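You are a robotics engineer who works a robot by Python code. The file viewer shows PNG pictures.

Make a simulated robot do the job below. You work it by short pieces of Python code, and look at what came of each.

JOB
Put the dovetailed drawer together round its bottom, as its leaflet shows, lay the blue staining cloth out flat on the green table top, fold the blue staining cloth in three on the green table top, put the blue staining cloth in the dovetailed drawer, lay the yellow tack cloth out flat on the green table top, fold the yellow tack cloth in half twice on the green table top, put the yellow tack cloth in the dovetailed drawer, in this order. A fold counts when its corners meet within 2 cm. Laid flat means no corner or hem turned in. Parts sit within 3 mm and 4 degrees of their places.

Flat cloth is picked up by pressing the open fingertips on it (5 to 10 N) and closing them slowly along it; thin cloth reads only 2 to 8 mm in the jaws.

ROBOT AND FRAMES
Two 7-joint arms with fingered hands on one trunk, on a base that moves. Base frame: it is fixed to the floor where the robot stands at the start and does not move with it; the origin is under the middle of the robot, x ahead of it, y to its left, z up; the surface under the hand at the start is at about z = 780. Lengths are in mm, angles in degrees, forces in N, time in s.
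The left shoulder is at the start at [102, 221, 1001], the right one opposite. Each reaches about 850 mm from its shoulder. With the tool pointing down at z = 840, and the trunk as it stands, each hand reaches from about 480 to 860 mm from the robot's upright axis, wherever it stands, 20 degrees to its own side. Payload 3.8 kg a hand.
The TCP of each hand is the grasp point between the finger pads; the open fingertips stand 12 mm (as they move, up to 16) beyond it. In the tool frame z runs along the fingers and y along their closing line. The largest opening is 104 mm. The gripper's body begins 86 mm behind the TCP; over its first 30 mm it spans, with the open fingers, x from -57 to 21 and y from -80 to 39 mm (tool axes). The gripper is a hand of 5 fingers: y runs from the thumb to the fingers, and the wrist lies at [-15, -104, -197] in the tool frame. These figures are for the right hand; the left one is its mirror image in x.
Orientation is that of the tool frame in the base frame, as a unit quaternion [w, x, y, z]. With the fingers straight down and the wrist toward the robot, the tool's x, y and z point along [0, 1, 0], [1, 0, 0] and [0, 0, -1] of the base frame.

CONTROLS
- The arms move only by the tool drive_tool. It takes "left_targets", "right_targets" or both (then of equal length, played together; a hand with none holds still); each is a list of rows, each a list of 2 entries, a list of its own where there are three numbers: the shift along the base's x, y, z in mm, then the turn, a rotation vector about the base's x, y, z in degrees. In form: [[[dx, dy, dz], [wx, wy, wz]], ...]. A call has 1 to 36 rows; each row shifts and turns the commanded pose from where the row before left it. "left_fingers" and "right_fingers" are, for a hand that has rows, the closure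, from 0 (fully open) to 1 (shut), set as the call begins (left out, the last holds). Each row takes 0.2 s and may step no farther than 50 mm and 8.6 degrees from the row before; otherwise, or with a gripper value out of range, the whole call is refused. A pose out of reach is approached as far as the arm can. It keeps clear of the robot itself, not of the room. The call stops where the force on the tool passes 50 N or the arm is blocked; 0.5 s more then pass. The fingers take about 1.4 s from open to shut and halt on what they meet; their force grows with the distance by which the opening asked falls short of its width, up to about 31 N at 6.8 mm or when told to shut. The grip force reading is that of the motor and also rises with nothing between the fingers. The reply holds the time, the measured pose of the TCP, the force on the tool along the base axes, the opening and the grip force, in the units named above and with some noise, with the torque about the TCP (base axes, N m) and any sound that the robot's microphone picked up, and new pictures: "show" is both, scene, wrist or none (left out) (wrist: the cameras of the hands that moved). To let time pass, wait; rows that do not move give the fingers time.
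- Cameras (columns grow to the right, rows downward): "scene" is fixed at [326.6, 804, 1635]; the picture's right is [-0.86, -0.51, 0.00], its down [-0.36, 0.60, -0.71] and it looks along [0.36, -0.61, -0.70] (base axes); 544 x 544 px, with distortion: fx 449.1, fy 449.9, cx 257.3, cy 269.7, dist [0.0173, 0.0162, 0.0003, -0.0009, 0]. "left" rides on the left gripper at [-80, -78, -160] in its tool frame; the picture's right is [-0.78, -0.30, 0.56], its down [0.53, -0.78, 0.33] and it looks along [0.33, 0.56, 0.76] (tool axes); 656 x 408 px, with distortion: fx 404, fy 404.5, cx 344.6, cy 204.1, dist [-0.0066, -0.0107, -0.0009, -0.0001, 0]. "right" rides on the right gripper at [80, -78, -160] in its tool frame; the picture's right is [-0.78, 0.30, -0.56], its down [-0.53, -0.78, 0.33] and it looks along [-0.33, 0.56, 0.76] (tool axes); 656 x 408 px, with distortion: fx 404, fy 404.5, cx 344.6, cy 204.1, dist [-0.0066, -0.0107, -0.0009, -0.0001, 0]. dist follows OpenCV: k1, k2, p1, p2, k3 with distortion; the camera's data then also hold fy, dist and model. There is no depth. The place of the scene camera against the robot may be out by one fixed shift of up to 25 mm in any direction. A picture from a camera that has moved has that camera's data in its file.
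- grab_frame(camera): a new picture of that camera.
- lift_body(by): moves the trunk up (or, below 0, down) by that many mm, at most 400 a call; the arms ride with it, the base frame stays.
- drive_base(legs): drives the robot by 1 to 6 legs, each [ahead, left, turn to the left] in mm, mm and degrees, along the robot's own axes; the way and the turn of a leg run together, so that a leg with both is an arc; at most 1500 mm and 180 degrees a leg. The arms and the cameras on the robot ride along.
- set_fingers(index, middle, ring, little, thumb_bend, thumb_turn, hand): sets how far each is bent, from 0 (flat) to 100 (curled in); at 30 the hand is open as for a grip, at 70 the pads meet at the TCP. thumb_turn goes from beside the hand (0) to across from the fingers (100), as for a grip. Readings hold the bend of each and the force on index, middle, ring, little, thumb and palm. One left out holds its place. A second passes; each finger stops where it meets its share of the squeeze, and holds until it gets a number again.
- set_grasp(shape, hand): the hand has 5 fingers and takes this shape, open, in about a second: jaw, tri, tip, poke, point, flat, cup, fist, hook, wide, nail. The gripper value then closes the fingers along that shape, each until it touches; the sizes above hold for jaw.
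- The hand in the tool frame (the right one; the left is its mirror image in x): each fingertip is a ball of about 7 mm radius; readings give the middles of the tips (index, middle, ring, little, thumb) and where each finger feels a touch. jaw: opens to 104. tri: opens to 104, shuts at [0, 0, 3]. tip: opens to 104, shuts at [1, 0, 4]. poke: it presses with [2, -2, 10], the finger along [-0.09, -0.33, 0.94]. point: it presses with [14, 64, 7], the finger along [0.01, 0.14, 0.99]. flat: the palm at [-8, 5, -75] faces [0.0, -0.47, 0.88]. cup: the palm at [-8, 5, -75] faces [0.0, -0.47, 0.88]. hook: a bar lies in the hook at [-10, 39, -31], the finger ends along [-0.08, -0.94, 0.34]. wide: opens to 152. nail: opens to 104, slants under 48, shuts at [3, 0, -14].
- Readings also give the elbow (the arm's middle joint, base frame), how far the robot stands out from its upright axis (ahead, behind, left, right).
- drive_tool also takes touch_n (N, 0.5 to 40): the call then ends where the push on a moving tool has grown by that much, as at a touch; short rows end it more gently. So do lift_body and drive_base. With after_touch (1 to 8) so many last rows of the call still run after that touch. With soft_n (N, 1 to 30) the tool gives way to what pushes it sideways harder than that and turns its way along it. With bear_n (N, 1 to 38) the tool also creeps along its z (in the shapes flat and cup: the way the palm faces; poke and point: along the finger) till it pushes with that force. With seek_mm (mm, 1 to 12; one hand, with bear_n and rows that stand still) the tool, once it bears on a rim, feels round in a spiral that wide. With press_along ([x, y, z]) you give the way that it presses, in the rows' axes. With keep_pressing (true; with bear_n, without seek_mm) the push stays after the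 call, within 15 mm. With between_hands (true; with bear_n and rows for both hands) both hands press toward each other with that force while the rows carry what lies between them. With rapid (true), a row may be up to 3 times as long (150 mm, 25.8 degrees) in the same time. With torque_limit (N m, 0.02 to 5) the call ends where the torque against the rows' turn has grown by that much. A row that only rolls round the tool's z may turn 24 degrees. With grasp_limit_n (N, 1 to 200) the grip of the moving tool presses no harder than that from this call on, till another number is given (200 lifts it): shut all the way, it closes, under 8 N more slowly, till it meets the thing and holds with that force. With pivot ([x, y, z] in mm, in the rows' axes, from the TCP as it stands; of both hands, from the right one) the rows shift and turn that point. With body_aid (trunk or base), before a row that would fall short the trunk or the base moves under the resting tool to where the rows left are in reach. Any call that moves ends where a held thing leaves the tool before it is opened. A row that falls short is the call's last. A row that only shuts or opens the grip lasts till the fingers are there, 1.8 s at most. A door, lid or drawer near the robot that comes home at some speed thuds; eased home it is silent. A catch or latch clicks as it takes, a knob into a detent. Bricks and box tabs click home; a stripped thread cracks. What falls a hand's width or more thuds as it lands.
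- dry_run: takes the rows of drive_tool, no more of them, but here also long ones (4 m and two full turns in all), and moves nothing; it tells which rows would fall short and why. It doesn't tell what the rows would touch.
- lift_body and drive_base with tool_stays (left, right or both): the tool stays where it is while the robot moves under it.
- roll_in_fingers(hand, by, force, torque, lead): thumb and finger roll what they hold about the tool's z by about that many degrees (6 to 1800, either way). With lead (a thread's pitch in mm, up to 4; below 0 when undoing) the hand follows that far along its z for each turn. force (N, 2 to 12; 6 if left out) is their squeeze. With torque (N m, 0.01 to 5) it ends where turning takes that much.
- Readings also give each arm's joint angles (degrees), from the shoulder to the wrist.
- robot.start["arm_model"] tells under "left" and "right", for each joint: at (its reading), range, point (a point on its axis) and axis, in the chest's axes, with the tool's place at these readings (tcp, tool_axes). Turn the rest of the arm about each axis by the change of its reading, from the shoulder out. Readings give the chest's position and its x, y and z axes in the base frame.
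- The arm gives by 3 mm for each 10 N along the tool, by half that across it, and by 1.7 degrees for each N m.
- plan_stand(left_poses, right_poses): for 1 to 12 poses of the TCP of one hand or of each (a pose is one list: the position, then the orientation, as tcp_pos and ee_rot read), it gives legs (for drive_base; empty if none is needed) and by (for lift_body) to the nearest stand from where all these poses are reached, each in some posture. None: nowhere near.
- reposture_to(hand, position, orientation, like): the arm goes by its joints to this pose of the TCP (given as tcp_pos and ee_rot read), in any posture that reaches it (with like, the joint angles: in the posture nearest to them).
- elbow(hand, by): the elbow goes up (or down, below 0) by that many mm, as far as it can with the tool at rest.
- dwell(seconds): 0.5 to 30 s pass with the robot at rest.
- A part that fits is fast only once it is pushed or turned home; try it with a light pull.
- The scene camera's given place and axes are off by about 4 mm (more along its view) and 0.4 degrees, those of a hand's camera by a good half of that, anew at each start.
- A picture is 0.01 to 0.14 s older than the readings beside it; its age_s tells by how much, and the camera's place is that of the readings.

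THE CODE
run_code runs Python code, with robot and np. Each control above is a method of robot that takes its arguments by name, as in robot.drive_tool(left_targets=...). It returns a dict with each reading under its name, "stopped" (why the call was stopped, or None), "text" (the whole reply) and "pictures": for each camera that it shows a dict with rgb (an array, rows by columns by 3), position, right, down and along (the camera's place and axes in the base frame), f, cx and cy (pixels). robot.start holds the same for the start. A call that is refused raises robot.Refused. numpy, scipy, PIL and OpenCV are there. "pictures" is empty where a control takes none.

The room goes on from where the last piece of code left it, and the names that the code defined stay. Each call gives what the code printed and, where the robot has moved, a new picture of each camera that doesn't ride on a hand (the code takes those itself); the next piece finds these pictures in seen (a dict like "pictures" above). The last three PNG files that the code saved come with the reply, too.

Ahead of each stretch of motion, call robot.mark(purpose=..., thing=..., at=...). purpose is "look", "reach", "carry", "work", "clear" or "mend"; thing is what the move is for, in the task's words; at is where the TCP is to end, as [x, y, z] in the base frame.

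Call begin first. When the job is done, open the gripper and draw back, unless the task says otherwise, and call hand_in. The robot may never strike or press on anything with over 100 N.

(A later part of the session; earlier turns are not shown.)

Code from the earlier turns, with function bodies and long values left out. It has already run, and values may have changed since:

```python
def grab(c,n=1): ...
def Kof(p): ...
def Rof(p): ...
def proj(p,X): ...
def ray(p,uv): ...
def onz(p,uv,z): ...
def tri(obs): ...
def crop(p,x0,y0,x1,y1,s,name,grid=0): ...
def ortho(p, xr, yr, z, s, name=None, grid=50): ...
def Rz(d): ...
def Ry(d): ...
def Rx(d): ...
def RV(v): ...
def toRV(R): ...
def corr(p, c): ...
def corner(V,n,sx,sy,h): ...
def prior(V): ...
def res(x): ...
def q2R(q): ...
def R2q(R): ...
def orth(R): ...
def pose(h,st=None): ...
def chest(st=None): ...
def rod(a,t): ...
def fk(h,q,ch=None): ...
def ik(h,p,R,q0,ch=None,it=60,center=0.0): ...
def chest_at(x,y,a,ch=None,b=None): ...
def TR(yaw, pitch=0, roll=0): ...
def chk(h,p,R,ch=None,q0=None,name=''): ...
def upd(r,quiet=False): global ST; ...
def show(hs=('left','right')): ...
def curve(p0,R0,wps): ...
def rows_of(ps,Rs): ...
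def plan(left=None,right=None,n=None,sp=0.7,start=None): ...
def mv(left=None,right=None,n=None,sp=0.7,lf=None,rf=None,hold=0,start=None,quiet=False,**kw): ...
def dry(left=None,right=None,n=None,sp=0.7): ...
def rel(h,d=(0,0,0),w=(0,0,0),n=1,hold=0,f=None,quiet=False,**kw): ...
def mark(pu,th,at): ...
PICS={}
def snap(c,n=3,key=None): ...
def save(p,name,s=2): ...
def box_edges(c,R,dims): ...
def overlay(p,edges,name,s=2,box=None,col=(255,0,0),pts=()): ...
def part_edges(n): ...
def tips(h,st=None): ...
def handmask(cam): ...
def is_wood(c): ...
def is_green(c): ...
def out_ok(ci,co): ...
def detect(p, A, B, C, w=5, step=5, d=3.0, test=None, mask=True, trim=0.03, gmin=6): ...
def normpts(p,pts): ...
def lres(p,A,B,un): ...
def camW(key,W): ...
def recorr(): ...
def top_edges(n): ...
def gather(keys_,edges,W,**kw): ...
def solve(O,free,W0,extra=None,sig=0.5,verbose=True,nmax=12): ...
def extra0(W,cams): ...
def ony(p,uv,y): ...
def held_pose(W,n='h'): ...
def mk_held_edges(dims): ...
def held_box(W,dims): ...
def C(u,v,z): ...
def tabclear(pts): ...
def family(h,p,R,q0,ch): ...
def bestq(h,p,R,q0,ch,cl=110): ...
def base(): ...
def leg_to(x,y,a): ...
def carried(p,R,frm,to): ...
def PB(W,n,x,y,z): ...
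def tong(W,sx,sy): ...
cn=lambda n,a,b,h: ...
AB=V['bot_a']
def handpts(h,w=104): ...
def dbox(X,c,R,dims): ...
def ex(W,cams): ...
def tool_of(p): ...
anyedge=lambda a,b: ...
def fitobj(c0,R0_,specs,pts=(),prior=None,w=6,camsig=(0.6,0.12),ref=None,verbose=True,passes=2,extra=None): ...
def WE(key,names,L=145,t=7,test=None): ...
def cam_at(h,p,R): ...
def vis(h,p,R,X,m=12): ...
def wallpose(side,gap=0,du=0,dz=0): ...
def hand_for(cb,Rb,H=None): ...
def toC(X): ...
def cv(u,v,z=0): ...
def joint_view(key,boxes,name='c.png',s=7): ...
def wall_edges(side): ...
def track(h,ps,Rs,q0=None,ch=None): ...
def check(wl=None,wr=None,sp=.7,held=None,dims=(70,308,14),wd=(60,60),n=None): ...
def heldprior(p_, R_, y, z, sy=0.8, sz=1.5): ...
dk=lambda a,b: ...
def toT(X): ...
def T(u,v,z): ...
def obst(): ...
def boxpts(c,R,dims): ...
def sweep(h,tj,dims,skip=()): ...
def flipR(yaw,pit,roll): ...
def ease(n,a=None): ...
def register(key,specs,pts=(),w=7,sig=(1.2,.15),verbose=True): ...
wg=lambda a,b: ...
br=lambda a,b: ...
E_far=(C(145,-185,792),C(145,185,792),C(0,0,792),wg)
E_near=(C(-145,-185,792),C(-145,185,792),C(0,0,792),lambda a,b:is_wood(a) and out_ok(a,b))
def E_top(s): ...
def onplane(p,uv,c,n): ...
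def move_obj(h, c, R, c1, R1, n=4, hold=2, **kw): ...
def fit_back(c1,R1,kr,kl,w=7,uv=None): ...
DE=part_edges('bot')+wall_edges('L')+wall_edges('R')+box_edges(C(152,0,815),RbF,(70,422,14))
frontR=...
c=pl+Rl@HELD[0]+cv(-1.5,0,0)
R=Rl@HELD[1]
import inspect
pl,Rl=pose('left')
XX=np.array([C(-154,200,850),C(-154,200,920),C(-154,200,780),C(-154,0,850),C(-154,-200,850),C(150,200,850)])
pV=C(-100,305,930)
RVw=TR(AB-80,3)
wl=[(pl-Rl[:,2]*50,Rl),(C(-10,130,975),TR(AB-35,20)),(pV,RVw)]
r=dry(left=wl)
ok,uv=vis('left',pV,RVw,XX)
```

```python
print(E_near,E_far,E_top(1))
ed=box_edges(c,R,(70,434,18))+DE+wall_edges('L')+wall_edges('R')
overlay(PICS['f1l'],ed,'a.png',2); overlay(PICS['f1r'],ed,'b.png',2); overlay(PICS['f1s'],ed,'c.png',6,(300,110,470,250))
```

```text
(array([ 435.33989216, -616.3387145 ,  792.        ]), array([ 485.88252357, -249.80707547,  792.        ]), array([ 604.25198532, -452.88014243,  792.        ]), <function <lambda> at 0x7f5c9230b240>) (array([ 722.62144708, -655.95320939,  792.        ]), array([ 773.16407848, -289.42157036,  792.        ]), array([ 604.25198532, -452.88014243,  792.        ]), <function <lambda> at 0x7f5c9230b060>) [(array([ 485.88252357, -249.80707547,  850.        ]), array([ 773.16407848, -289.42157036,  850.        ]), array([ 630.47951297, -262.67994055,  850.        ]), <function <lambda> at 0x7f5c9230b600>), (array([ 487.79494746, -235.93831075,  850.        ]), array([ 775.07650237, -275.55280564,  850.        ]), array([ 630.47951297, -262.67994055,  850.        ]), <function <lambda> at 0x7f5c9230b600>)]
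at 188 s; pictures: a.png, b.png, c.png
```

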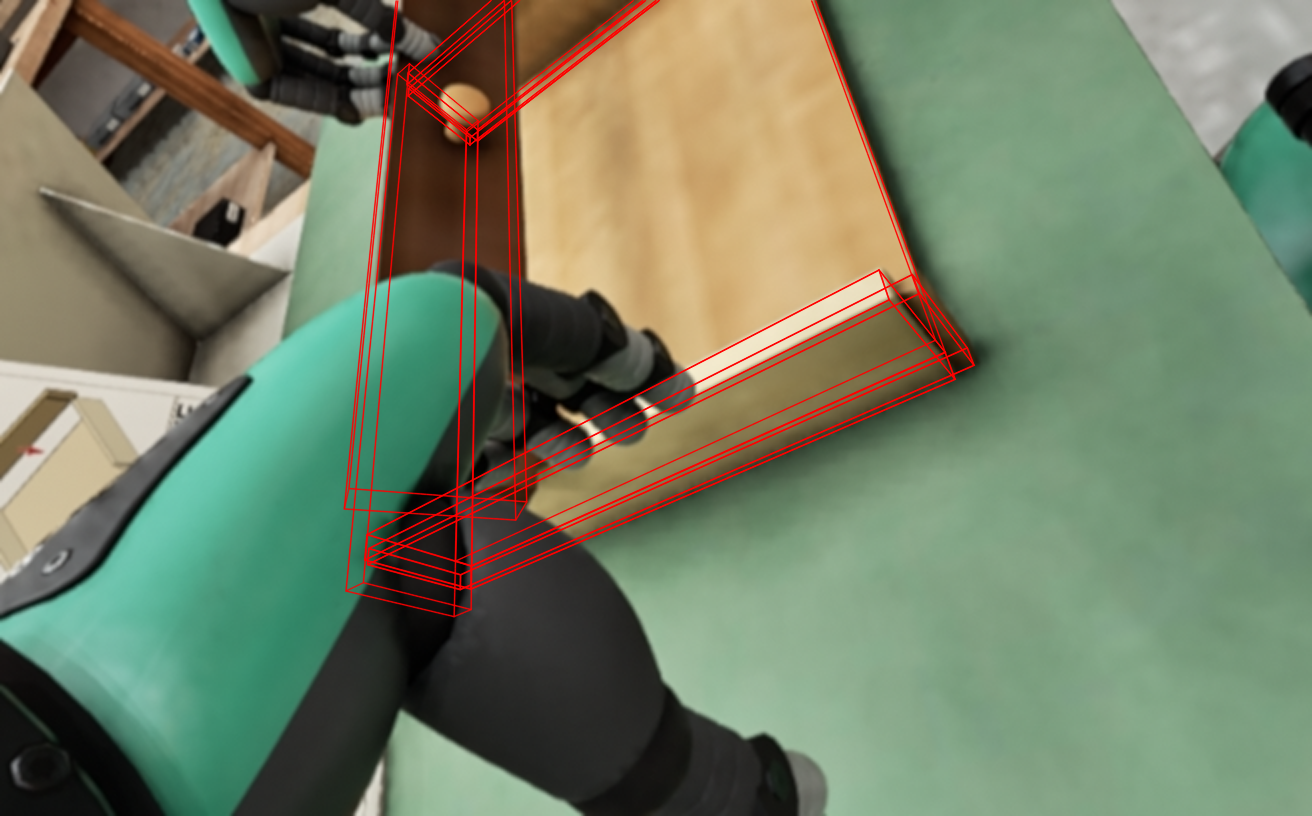

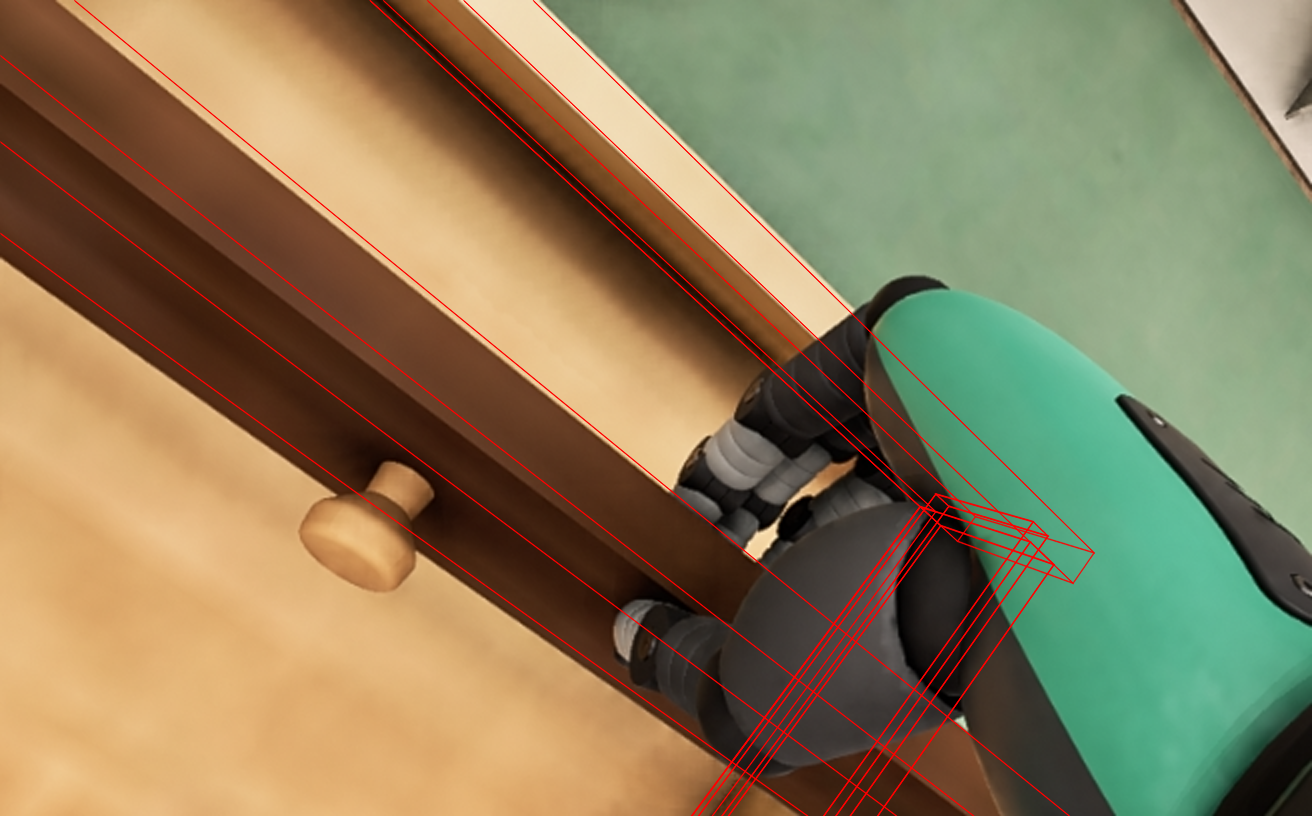

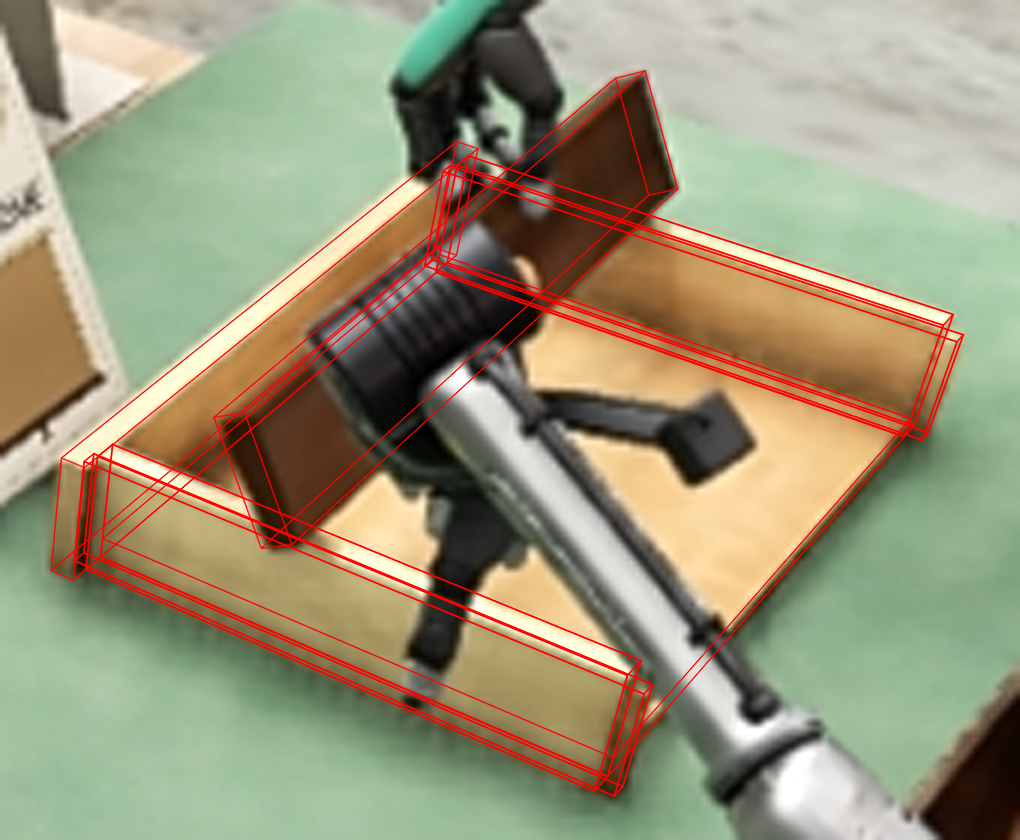

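```python
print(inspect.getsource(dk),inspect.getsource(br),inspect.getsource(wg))
def FE(key,names,test=None): return WE(key,names,L=217,t=9,test=test)
dark_in=lambda ci,co: co.sum()>ci.sum()+80
sp_=FE('f1r','ti:e bo',dark_in)+FE('f1l','bo ti:e',dark_in)+FE('f1s','ti:e bo',dark_in)
sp_+=[('f1s',(-35,-217,-9),(35,-217,-9),(0,0,-9),dark_in),('f1s',(-35,217,9),(35,217,9),(0,217,0),dark_in)]
c1,R1,cams=fitobj(c,R,sp_,w=12,ref='f1r',passes=3)
print(toC(c1),toRV(frontR(60).T@R1), toRV(R1@frontR(60).T))
ed=box_edges(c1,R1,(70,434,18))
overlay(cams['f1l'],ed,'a.png',2); overlay(cams['f1r'],ed,'b.png',2); overlay(cams['f1s'],ed,'c.png',6,(300,110,470,250))
pr,Rr=pose('right'); print('TCP in board',R1.T@(pr-c1),'tips',((tips('right')-c1)@R1).round(1)); print((Rr.T@R1).round(3)); show()
```

```text
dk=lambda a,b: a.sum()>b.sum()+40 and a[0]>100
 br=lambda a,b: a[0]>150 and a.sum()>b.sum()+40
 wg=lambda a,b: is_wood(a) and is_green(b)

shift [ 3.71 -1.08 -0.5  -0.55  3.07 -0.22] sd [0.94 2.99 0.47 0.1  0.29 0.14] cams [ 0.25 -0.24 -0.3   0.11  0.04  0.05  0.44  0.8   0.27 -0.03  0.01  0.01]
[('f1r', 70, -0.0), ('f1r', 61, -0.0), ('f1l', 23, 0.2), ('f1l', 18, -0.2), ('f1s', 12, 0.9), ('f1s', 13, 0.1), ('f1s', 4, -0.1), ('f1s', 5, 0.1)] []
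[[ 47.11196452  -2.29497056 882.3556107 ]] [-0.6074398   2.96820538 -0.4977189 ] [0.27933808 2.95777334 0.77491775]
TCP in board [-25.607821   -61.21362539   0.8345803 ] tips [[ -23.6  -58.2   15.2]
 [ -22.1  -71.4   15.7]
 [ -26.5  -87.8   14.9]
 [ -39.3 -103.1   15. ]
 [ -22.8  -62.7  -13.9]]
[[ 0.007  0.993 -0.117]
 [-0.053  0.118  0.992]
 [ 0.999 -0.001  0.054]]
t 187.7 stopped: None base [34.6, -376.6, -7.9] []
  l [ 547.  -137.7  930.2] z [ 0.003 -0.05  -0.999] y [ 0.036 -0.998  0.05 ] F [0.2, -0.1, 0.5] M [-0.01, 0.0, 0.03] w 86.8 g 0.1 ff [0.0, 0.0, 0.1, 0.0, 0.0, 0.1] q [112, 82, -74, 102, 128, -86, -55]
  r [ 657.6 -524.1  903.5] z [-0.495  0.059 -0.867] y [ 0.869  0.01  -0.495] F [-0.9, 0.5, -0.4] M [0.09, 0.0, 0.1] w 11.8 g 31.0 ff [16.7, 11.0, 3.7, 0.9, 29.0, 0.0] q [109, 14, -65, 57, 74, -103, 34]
at 188 s; pictures: a.png, b.png, c.png
```

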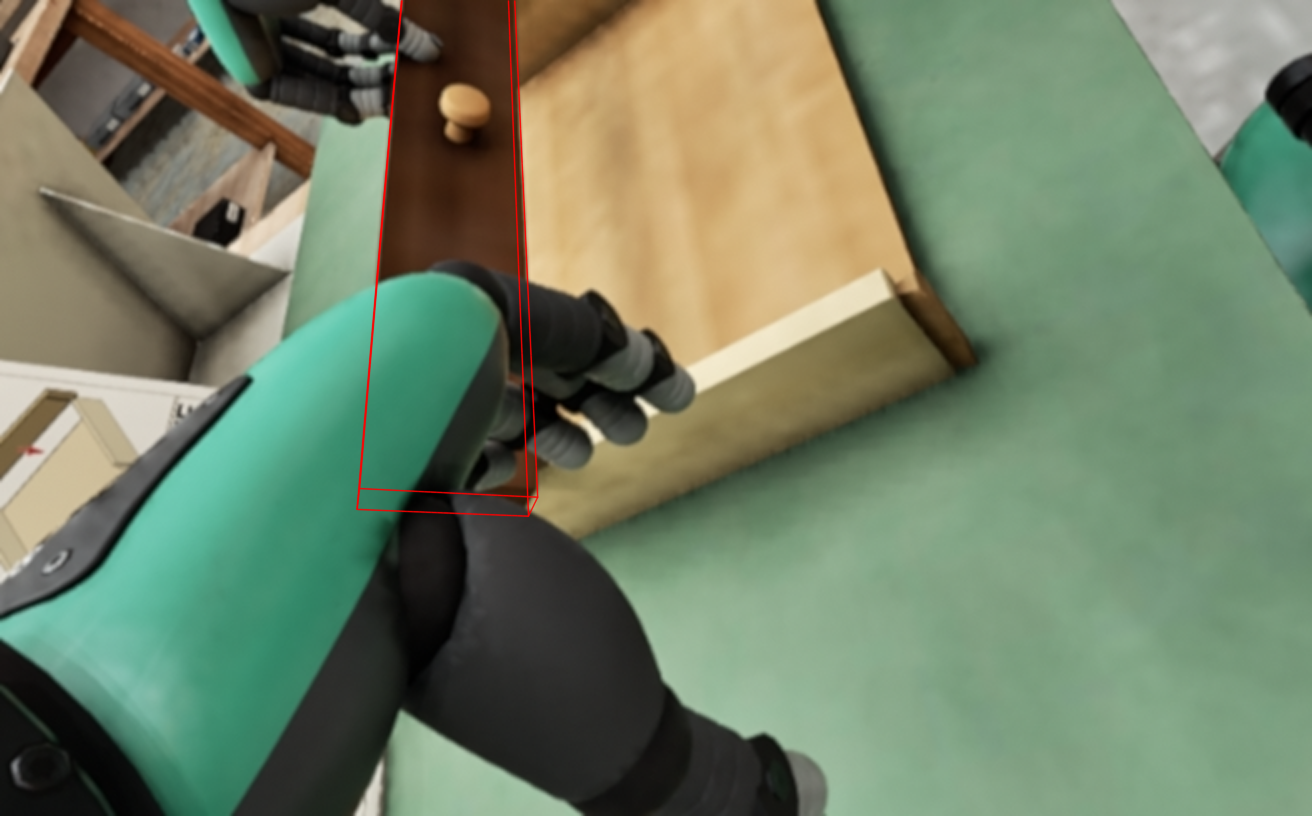

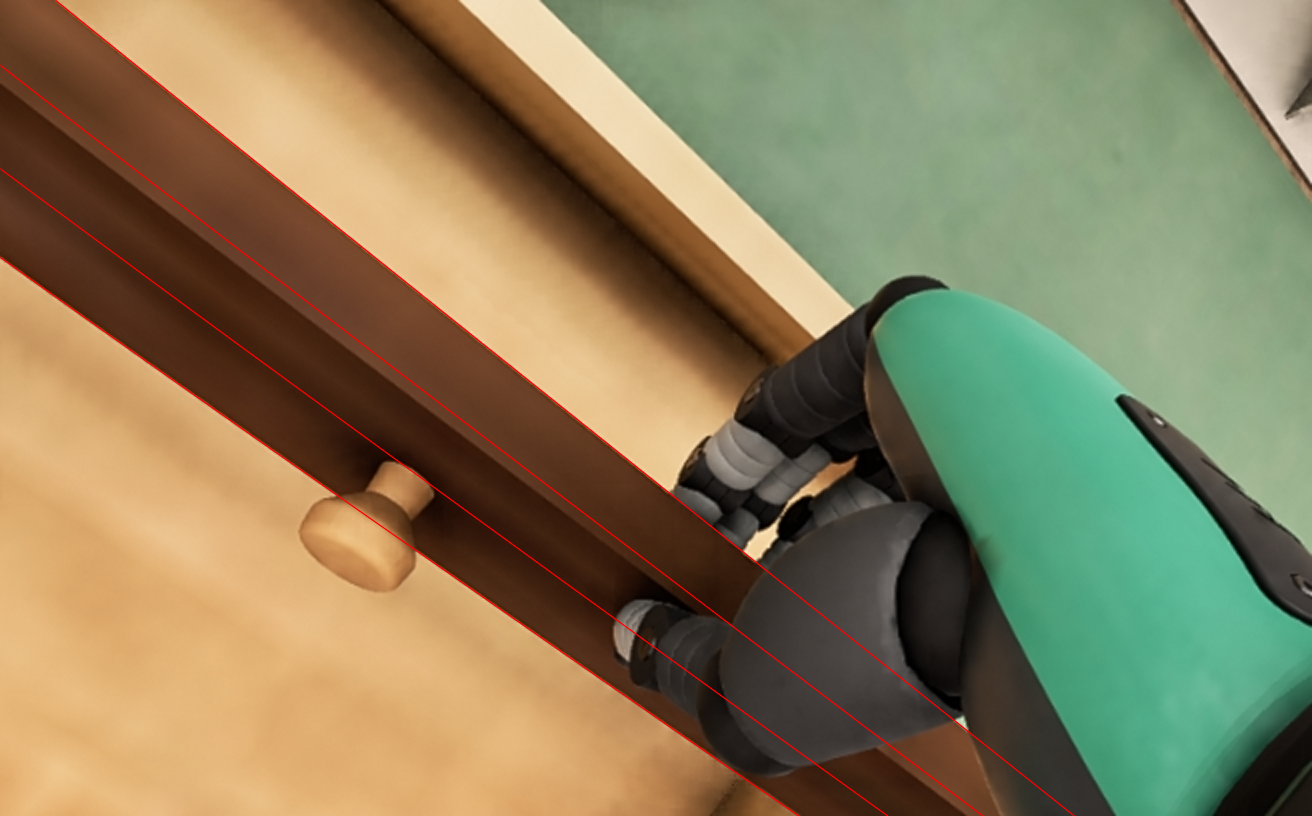

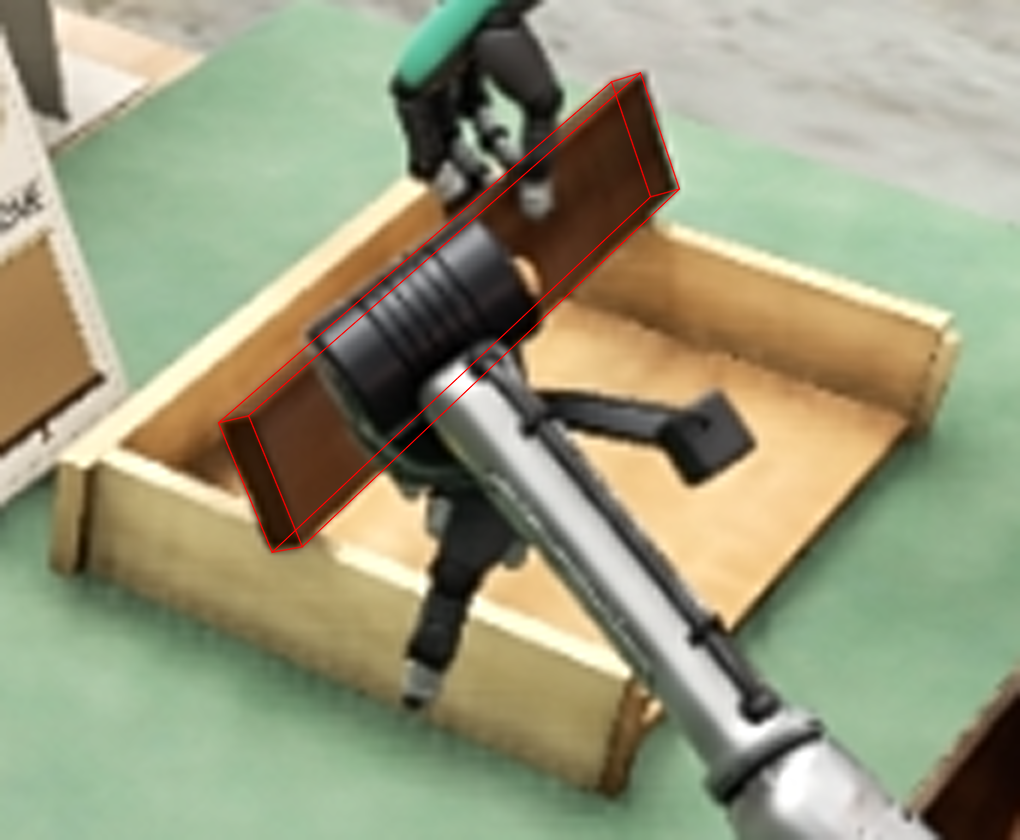

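```python
lt=lambda ci,co: ci.sum()>co.sum()+20
sp2=sp_+FE('f1r','to:e',lt)
c1,R1,cams=fitobj(c1,R1,sp2,w=9,ref='f1r',passes=3)
print(toC(c1),toRV(frontR(60).T@R1), toRV(R1@frontR(60).T))
ed=box_edges(c1,R1,(70,434,18))
overlay(cams['f1l'],ed,'a.png',2); overlay(cams['f1r'],ed,'b.png',2); overlay(cams['f1s'],ed,'c.png',6,(300,110,470,250))
pr,Rr=pose('right'); print('TCP in board',R1.T@(pr-c1),'tips',((tips('right')-c1)@R1).round(1)); print((Rr.T@R1).round(3))
print('low edge',toC(np.array([c1+R1@[35,y,9] for y in(-192,192)])))
```

```text
shift [-1.85  2.1  -2.03  0.04 -2.38 -0.13] sd [0.92 2.94 0.44 0.1  0.16 0.16] cams [-0.16 -0.44 -0.73  0.2  -0.11  0.07  0.34  0.27 -0.01 -0.    0.01  0.  ]
[('f1r', 65, 1.9), ('f1r', 60, -0.1), ('f1l', 23, 0.5), ('f1l', 17, -0.4), ('f1s', 11, 0.1), ('f1s', 14, -0.0), ('f1s', 4, 0.1), ('f1s', 5, -0.0), ('f1r', 69, -0.2)] []
[[ 46.39113919  -0.19778987 885.00921168]] [-0.58161346  0.58959652 -0.61885476] [-0.16229942  0.61755583  0.81311941]
TCP in board [-23.46797529 -63.36789897   3.88517367] tips [[ -20.9  -60.4   18.2]
 [ -19.3  -73.5   18.6]
 [ -23.7  -90.    18. ]
 [ -36.5 -105.3   18.7]
 [ -21.3  -64.8  -10.9]]
[[ 0.     0.993 -0.118]
 [-0.013  0.118  0.993]
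 [ 1.     0.001  0.013]]
low edge [[  39.05858521 -192.46568837  851.10804863]
 [  33.60084938  191.49212903  849.49325079]]
at 188 s; pictures: a.png, b.png, c.png
```

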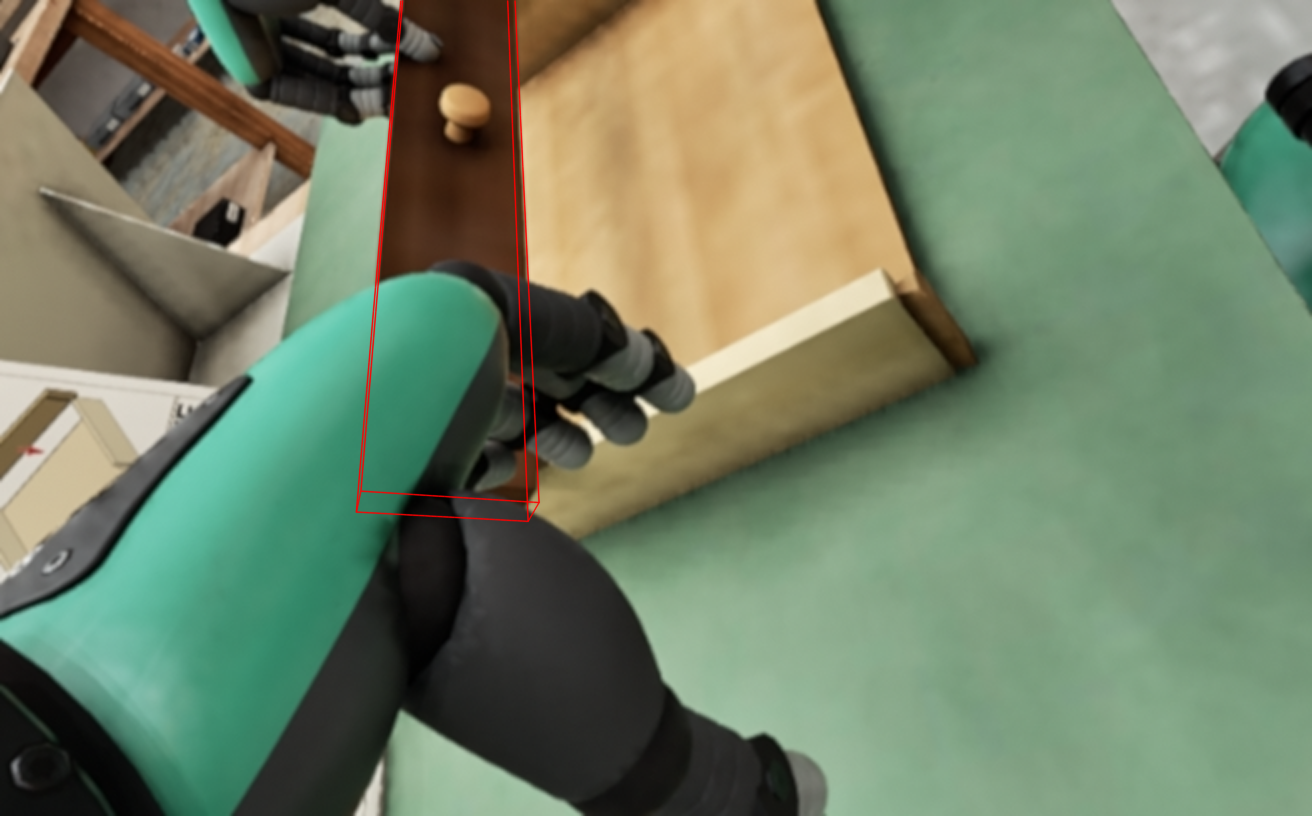

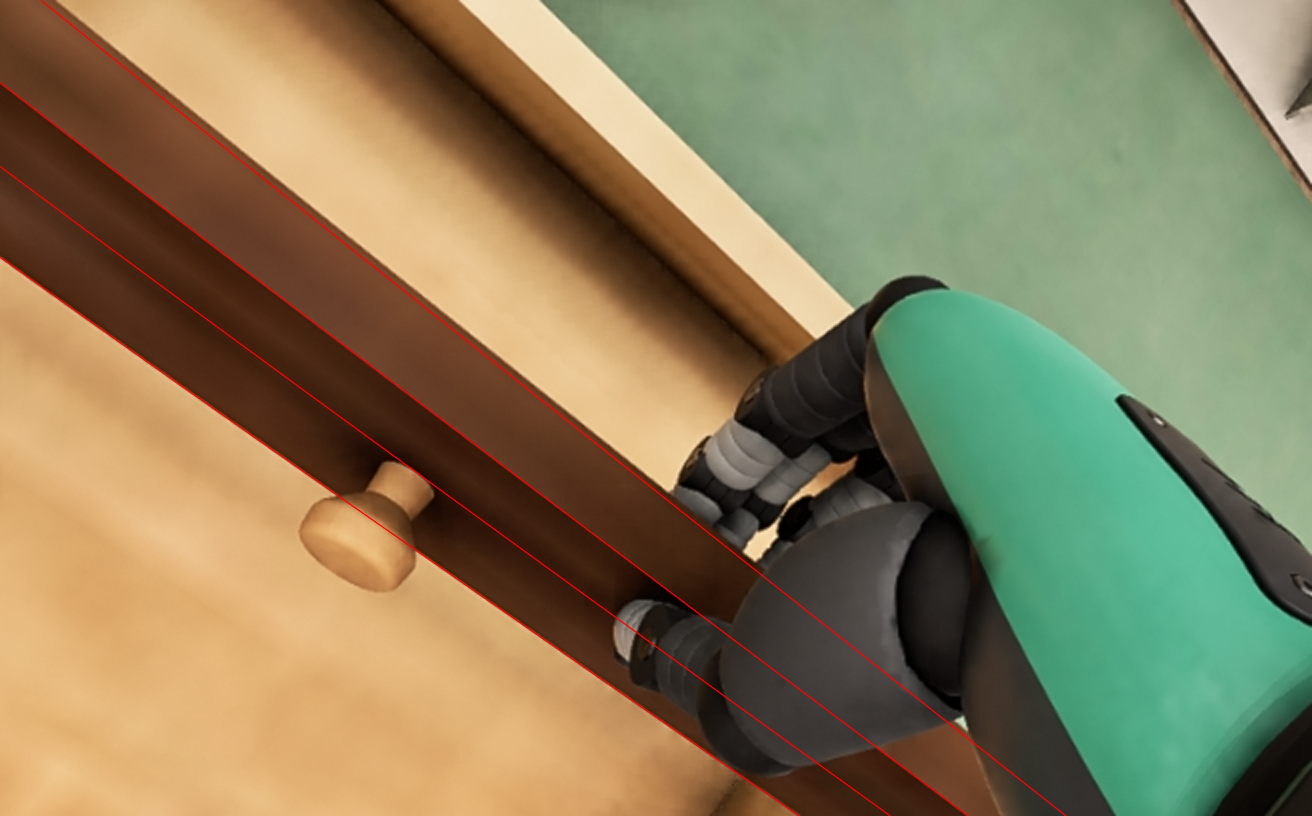

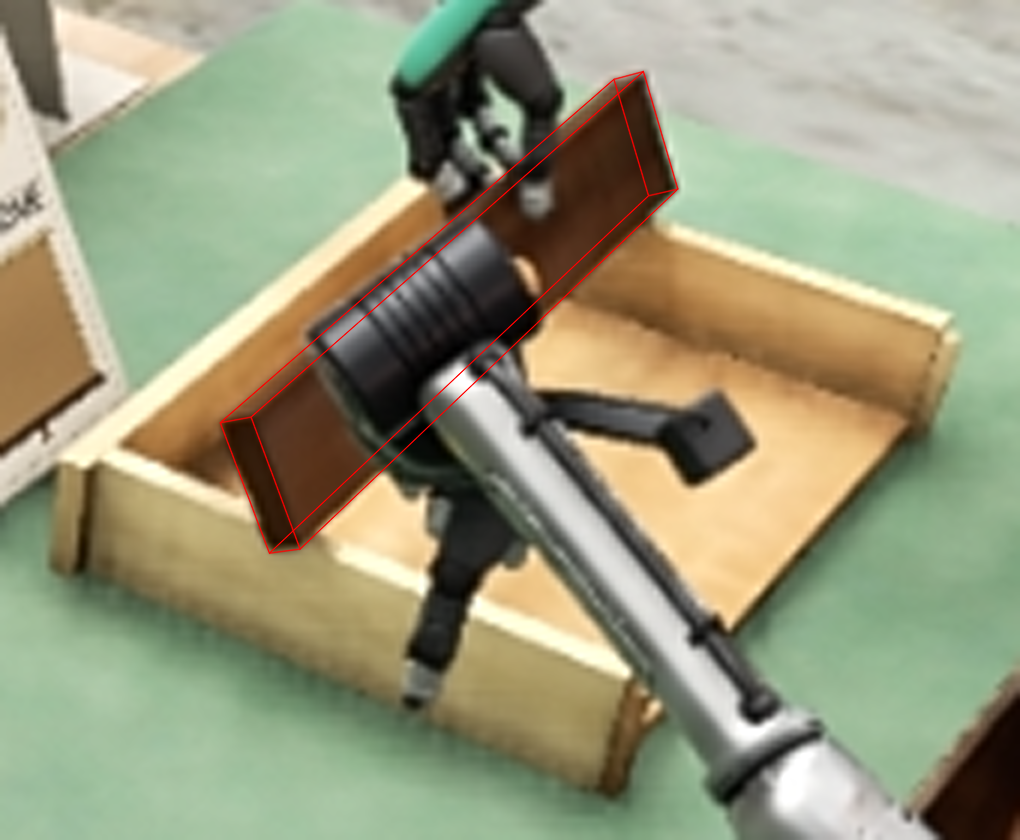

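```python
c,R=c1,R1
piv=c+R@[35,0,9.5]; ax=R[:,1].copy(); ax[2]=0; ax/=np.linalg.norm(ax)
ang=np.degrees(np.arccos(-R[2,0])); print('tilt',ang)
pr,Rr=pose('right'); e=ease(8)
ps=[piv+RV(-ax*ang*t)@(pr-piv) for t in e]; Rs=[RV(-ax*ang*t)@Rr for t in e]
print((RV(-ax*ang)@R).round(3), ps[-1])
rows=rows_of(ps,Rs)+[[[0,0,0],[0,0,0]]]*2
r=robot.dry_run(right_targets=rows); print(r['text'])
if 'every row is in reach' in r['text']:
    mark('work','drawer front',ps[-1])
    upd(robot.drive_tool(right_targets=rows),True); show(['right'])
    Q=RV(-ax*ang); c=piv+Q@(c-piv); R=Q@R
    snap('left',3,'f2l'); snap('right',3,'f2r'); snap('scene',3,'f2s')
    ed=box_edges(c,R,(70,434,19))
    overlay(PICS['f2l'],ed,'a.png',2); overlay(PICS['f2r'],ed,'b.png',2); overlay(PICS['f2s'],ed,'c.png',6,(300,110,470,250))
```

```text
tilt 30.592176554999856
[[-0.     0.125  0.992]
 [-0.004  0.992 -0.125]
 [-1.    -0.004  0.   ]] [ 627.15831904 -520.34234111  908.74306757]
every row is in reach
right fingertips at the last pose, as now bent (base frame): [[641.0, -518.0, 908.0], [640.0, -530.0, 907.0], [638.0, -547.0, 911.0], [637.0, -562.0, 923.0], [612.0, -519.0, 908.0]]
t 190.1 stopped: None base [34.6, -376.6, -7.9] []
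  r [ 627.9 -519.5  911.6] z [ 0.003  0.003 -1.   ] y [ 1.    -0.011  0.003] F [0.5, 0.0, -2.6] M [-0.02, -0.01, -0.07] w 11.1 g 30.8 ff [16.7, 8.3, 3.7, 0.8, 29.6, 0.0] q [104, 34, -67, 102, 58, -90, 55]
at 190 s; pictures: scene, a.png, b.png, c.png
```

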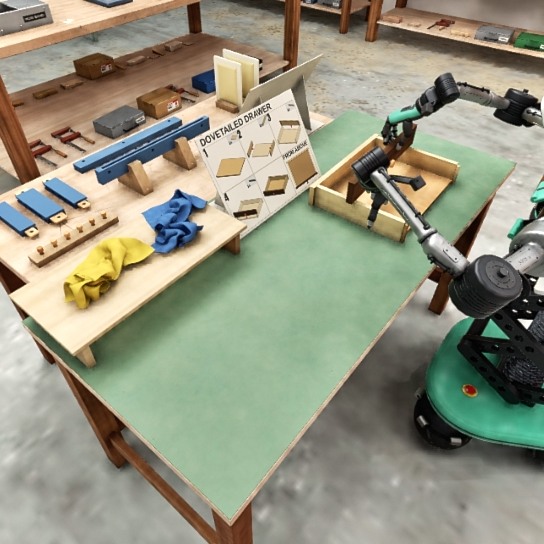

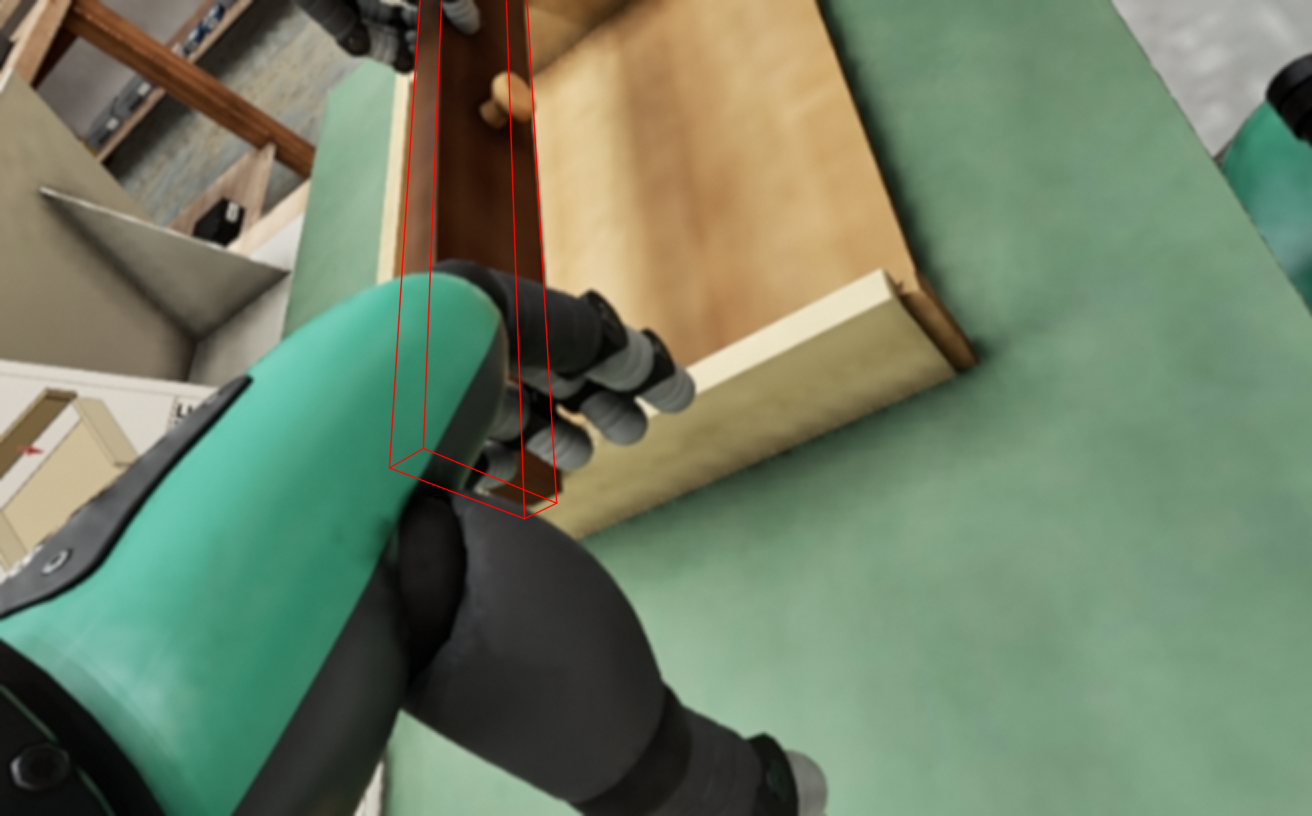

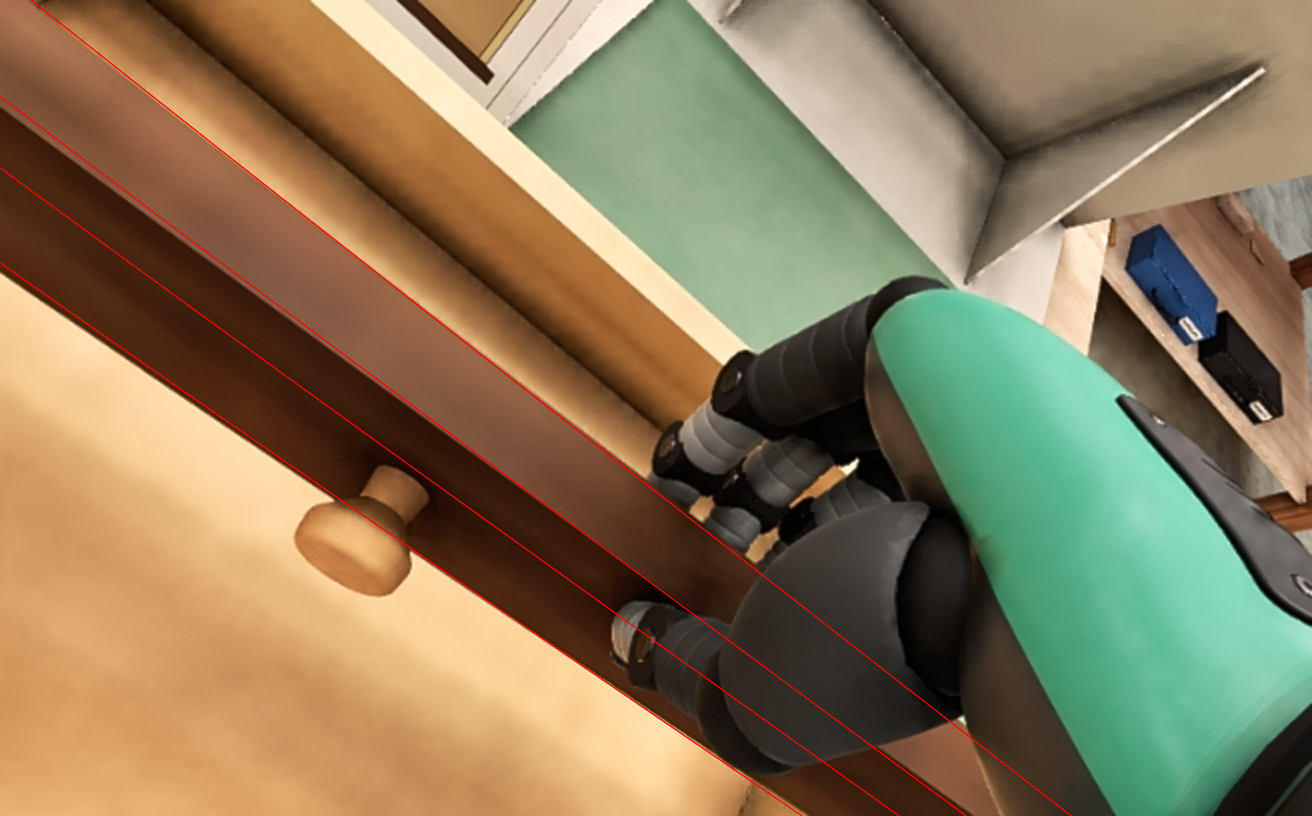

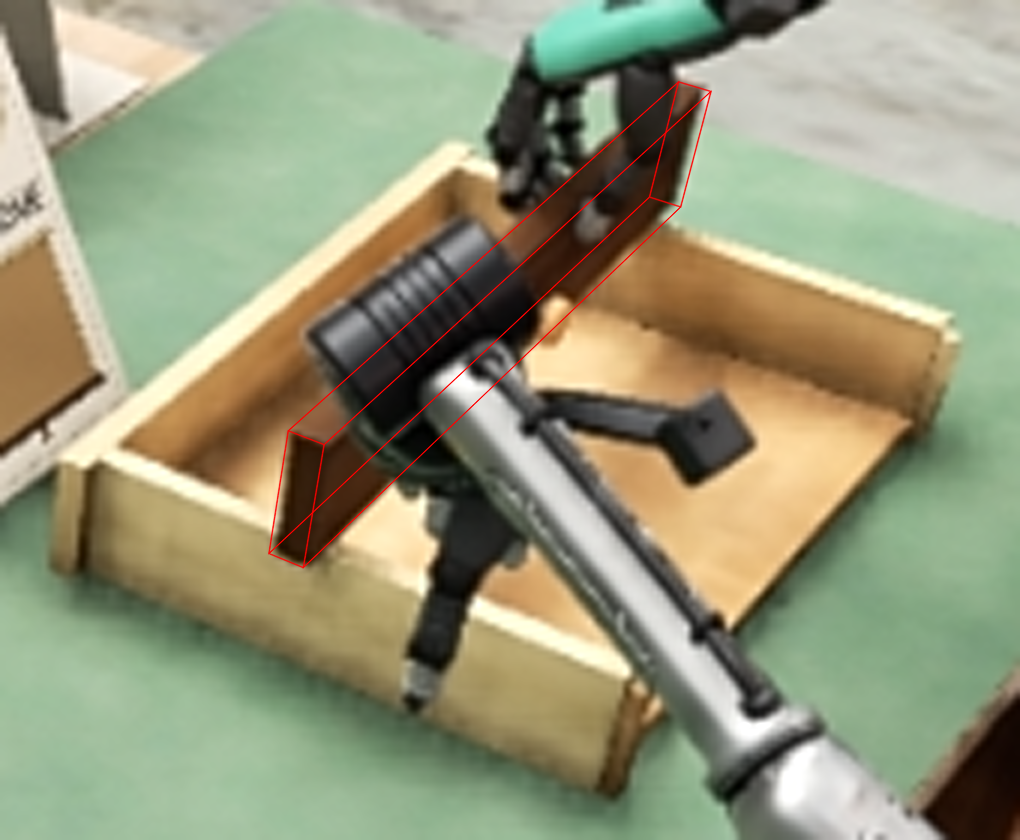

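```python
def FE(key,names,test=None,t=9.5): return WE(key,names,L=217,t=t,test=test)
sp_=FE('f2r','ti:e bo',dark_in)+FE('f2r','to:e',lt)+FE('f2l','bo',dark_in)+FE('f2l','to:e',lt)+FE('f2s','bo',dark_in)
sp_+=[('f2s',(-35,-217,-9.5),(35,-217,-9.5),(0,0,-9.5),dark_in),('f2s',(-35,217,9.5),(35,217,9.5),(0,217,0),dark_in),('f2l',(35,217,9.5),(35,217,-9.5),(0,217,0),dark_in)]
c1,R1,cams=fitobj(c,R,sp_,w=7,ref='f2r',passes=3)
print(toC(c1),toRV(R1@frontR(90).T))
pr,Rr=pose('right'); print('TCP in board',R1.T@(pr-c1),'tips',((tips('right')-c1)@R1).round(1)); print((Rr.T@R1).round(3))
print('low edge',toC(np.array([c1+R1@[35,y,9] for y in(-192,192)])))
crop(PICS['f2l'],220,20,290,80,10,'a.png',10); crop(PICS['f2r'],130,215,230,310,8,'b.png',10)
```

```text
shift [-5.88  4.97 -3.02 -0.64 -0.51 -0.13] sd [0.7  3.62 0.32 0.14 0.14 0.3 ] cams [-0.99 -0.32 -0.78  0.16 -0.16 -0.01  0.51 -0.13 -0.47  0.01  0.03  0.02]
[('f2r', 61, 0.3), ('f2r', 59, -0.2), ('f2r', 68, -0.1), ('f2l', 25, 0.5), ('f2l', 22, -0.8), ('f2s', 12, -0.1), ('f2s', 4, 0.4), ('f2s', 4, -0.2)] []
[[ 24.18225298   4.48043803 890.90746116]] [-0.40598462 -0.46515379  1.32937493]
TCP in board [-20.22521534 -67.54398625   6.96504773] tips [[ -15.8  -58.6   19.9]
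 [ -15.7  -77.9   21.5]
 [ -20.   -94.4   20.7]
 [ -31.3 -108.7   21.1]
 [ -17.7  -68.8   -8.3]]
[[-0.01   0.995 -0.102]
 [ 0.005  0.102  0.995]
 [ 1.     0.009 -0.006]]
low edge [[  37.94637092 -187.4586785   857.14469168]
 [  29.04801063  196.43126089  854.83522797]]
at 190 s; pictures: a.png, b.png
```

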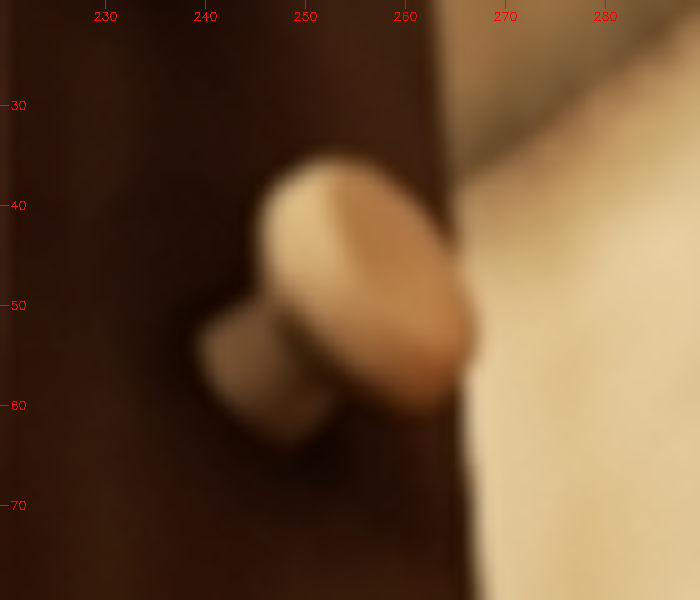

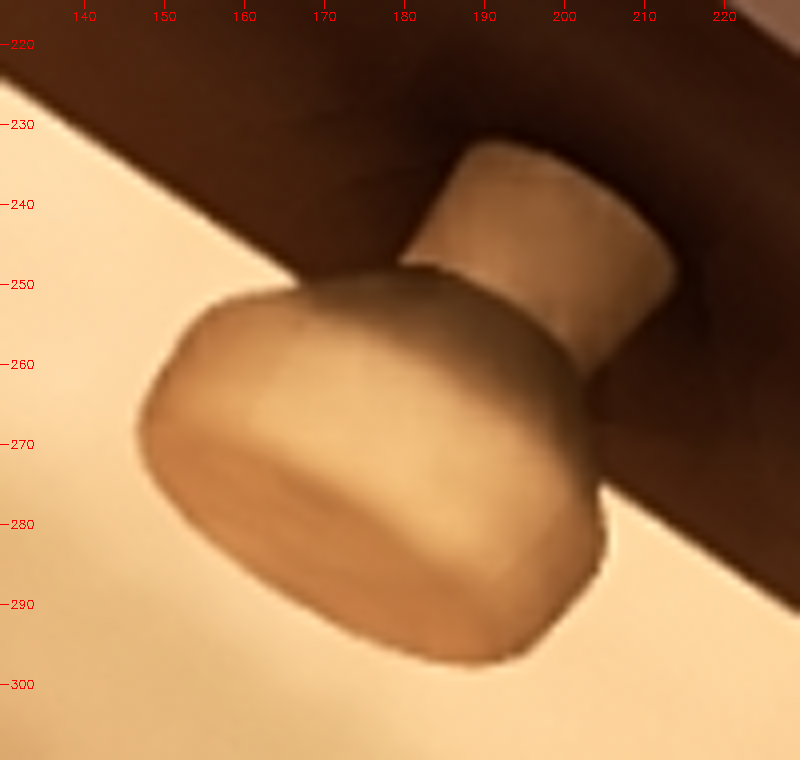

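```python
for t in (9,10,10.5,11):
    sp_=FE('f2r','ti:e bo',dark_in,t)+FE('f2r','to:e',lt,t)+FE('f2l','bo',dark_in,t)+FE('f2l','to:e',lt,t)+FE('f2s','bo',dark_in,t)
    sp_+=[('f2s',(-35,-217,-t),(35,-217,-t),(0,0,-t),dark_in),('f2s',(-35,217,t),(35,217,t),(0,217,0),dark_in)]
    c1,R1,cams=fitobj(c,R,sp_,w=7,ref='f2r',passes=3)
    print(t,toC(c1).round(1),toRV(R1@frontR(90).T).round(2),'tips',((tips('right')-c1)@R1).round(1)[:,2],'low',toC(np.array([c1+R1@[35,y,9] for y in(-192,192)]))[:,2].round(1))
X,e_=tri([(PICS['f2l'],(256.2,48.0)),(PICS['f2r'],(176.5,273.5))]); print('knob head',toC(X),e_)
X,e_=tri([(PICS['f2l'],(245.5,56.5)),(PICS['f2r'],(201,240.5))]); print('knob foot',toC(X),e_)
print(toC(tips('right')))
```

```text
shift [-7.33  6.98 -4.1  -0.44 -0.66 -0.71] sd [0.98 3.63 0.42 0.15 0.17 0.32] cams [-1.2  -0.32 -0.86  0.17 -0.22 -0.03  0.52 -0.25 -0.54  0.01  0.03  0.02]
[('f2r', 60, 1.1), ('f2r', 60, -0.2), ('f2r', 67, -0.2), ('f2l', 25, 0.8), ('f2l', 22, -0.6), ('f2s', 12, -0.1), ('f2s', 4, 0.6), ('f2s', 4, -0.3)] []
9 [[ 23.1   6.5 892.4]] [-1.   -0.54  1.14] tips [21.2 22.8 22.1 22.6 -7. ] low [860.5 854.4]
shift [-0.13 -3.34 -0.15 -0.63  0.18 -0.11] sd [0.69 3.57 0.31 0.13 0.14 0.26] cams [-0.33 -0.27 -0.52  0.12  0.03  0.06  0.67  0.48 -0.37 -0.01  0.04  0.02]
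[('f2r', 65, 0.1), ('f2r', 60, -0.1), ('f2r', 68, -0.0), ('f2l', 25, 0.5), ('f2l', 22, -0.3), ('f2s', 13, 0.0), ('f2s', 4, 0.3), ('f2s', 4, -0.2)] []
10 [[ 27.1  -3.8 885.2]] [-0.3   0.22  1.33] tips [ 16.9  18.5  17.6  17.9 -11.3] low [851.2 849.1]
shift [  5.56 -10.84   2.66  -0.7    0.87   0.05] sd [0.69 3.54 0.31 0.12 0.14 0.24] cams [ 0.45 -0.17 -0.14  0.05  0.22  0.1   0.77  1.06 -0.2  -0.03  0.03  0.02]
[('f2r', 64, -0.1), ('f2r', 60, -0.1), ('f2r', 68, 0.1), ('f2l', 25, 0.3), ('f2l', 23, -0.1), ('f2s', 13, 0.1), ('f2s', 4, 0.2), ('f2s', 4, -0.2)] []
10.5 [[ 30.1 -11.3 879.5]] [-0.04  0.89  1.39] tips [ 13.8  15.3  14.4  14.6 -14.5] low [844.9 843.9]
shift [ 11.13 -17.65   5.41  -0.77   1.55   0.24] sd [0.74 3.55 0.33 0.12 0.15 0.24] cams [ 1.26 -0.03  0.3  -0.02  0.4   0.11  0.79  1.57  0.   -0.05  0.03  0.02]
[('f2r', 64, -0.2), ('f2r', 60, -0.0), ('f2r', 68, 0.1), ('f2l', 25, 0.1), ('f2l', 22, 0.1), ('f2s', 12, 0.3), ('f2s', 4, 0.1), ('f2s', 4, -0.1)] []
11 [[ 32.9 -18.1 874. ]] [0.23 1.53 1.46] tips [ 10.6  12.1  11.1  11.1 -17.7] low [838.6 838.9]
knob head [[ -1.37715935  -2.86600871 886.61793874]] [array([ 0., -0.]), array([ 0. , -0.1])]
knob foot [[ 15.9161131   -2.68579757 886.83612283]] [array([-1. ,  0.5]), array([-0.9,  2.4])]
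[[  45.28807604  -53.58002186  907.26018681]
 [  47.31096821  -72.778094    907.30415711]
 [  46.86381223  -89.2768042   911.65072049]
 [  47.52525241 -103.53879003  923.0071397 ]
 [  17.31623299  -64.37742768  908.95783919]]
at 190 s; pictures: none, as the robot has not moved
```

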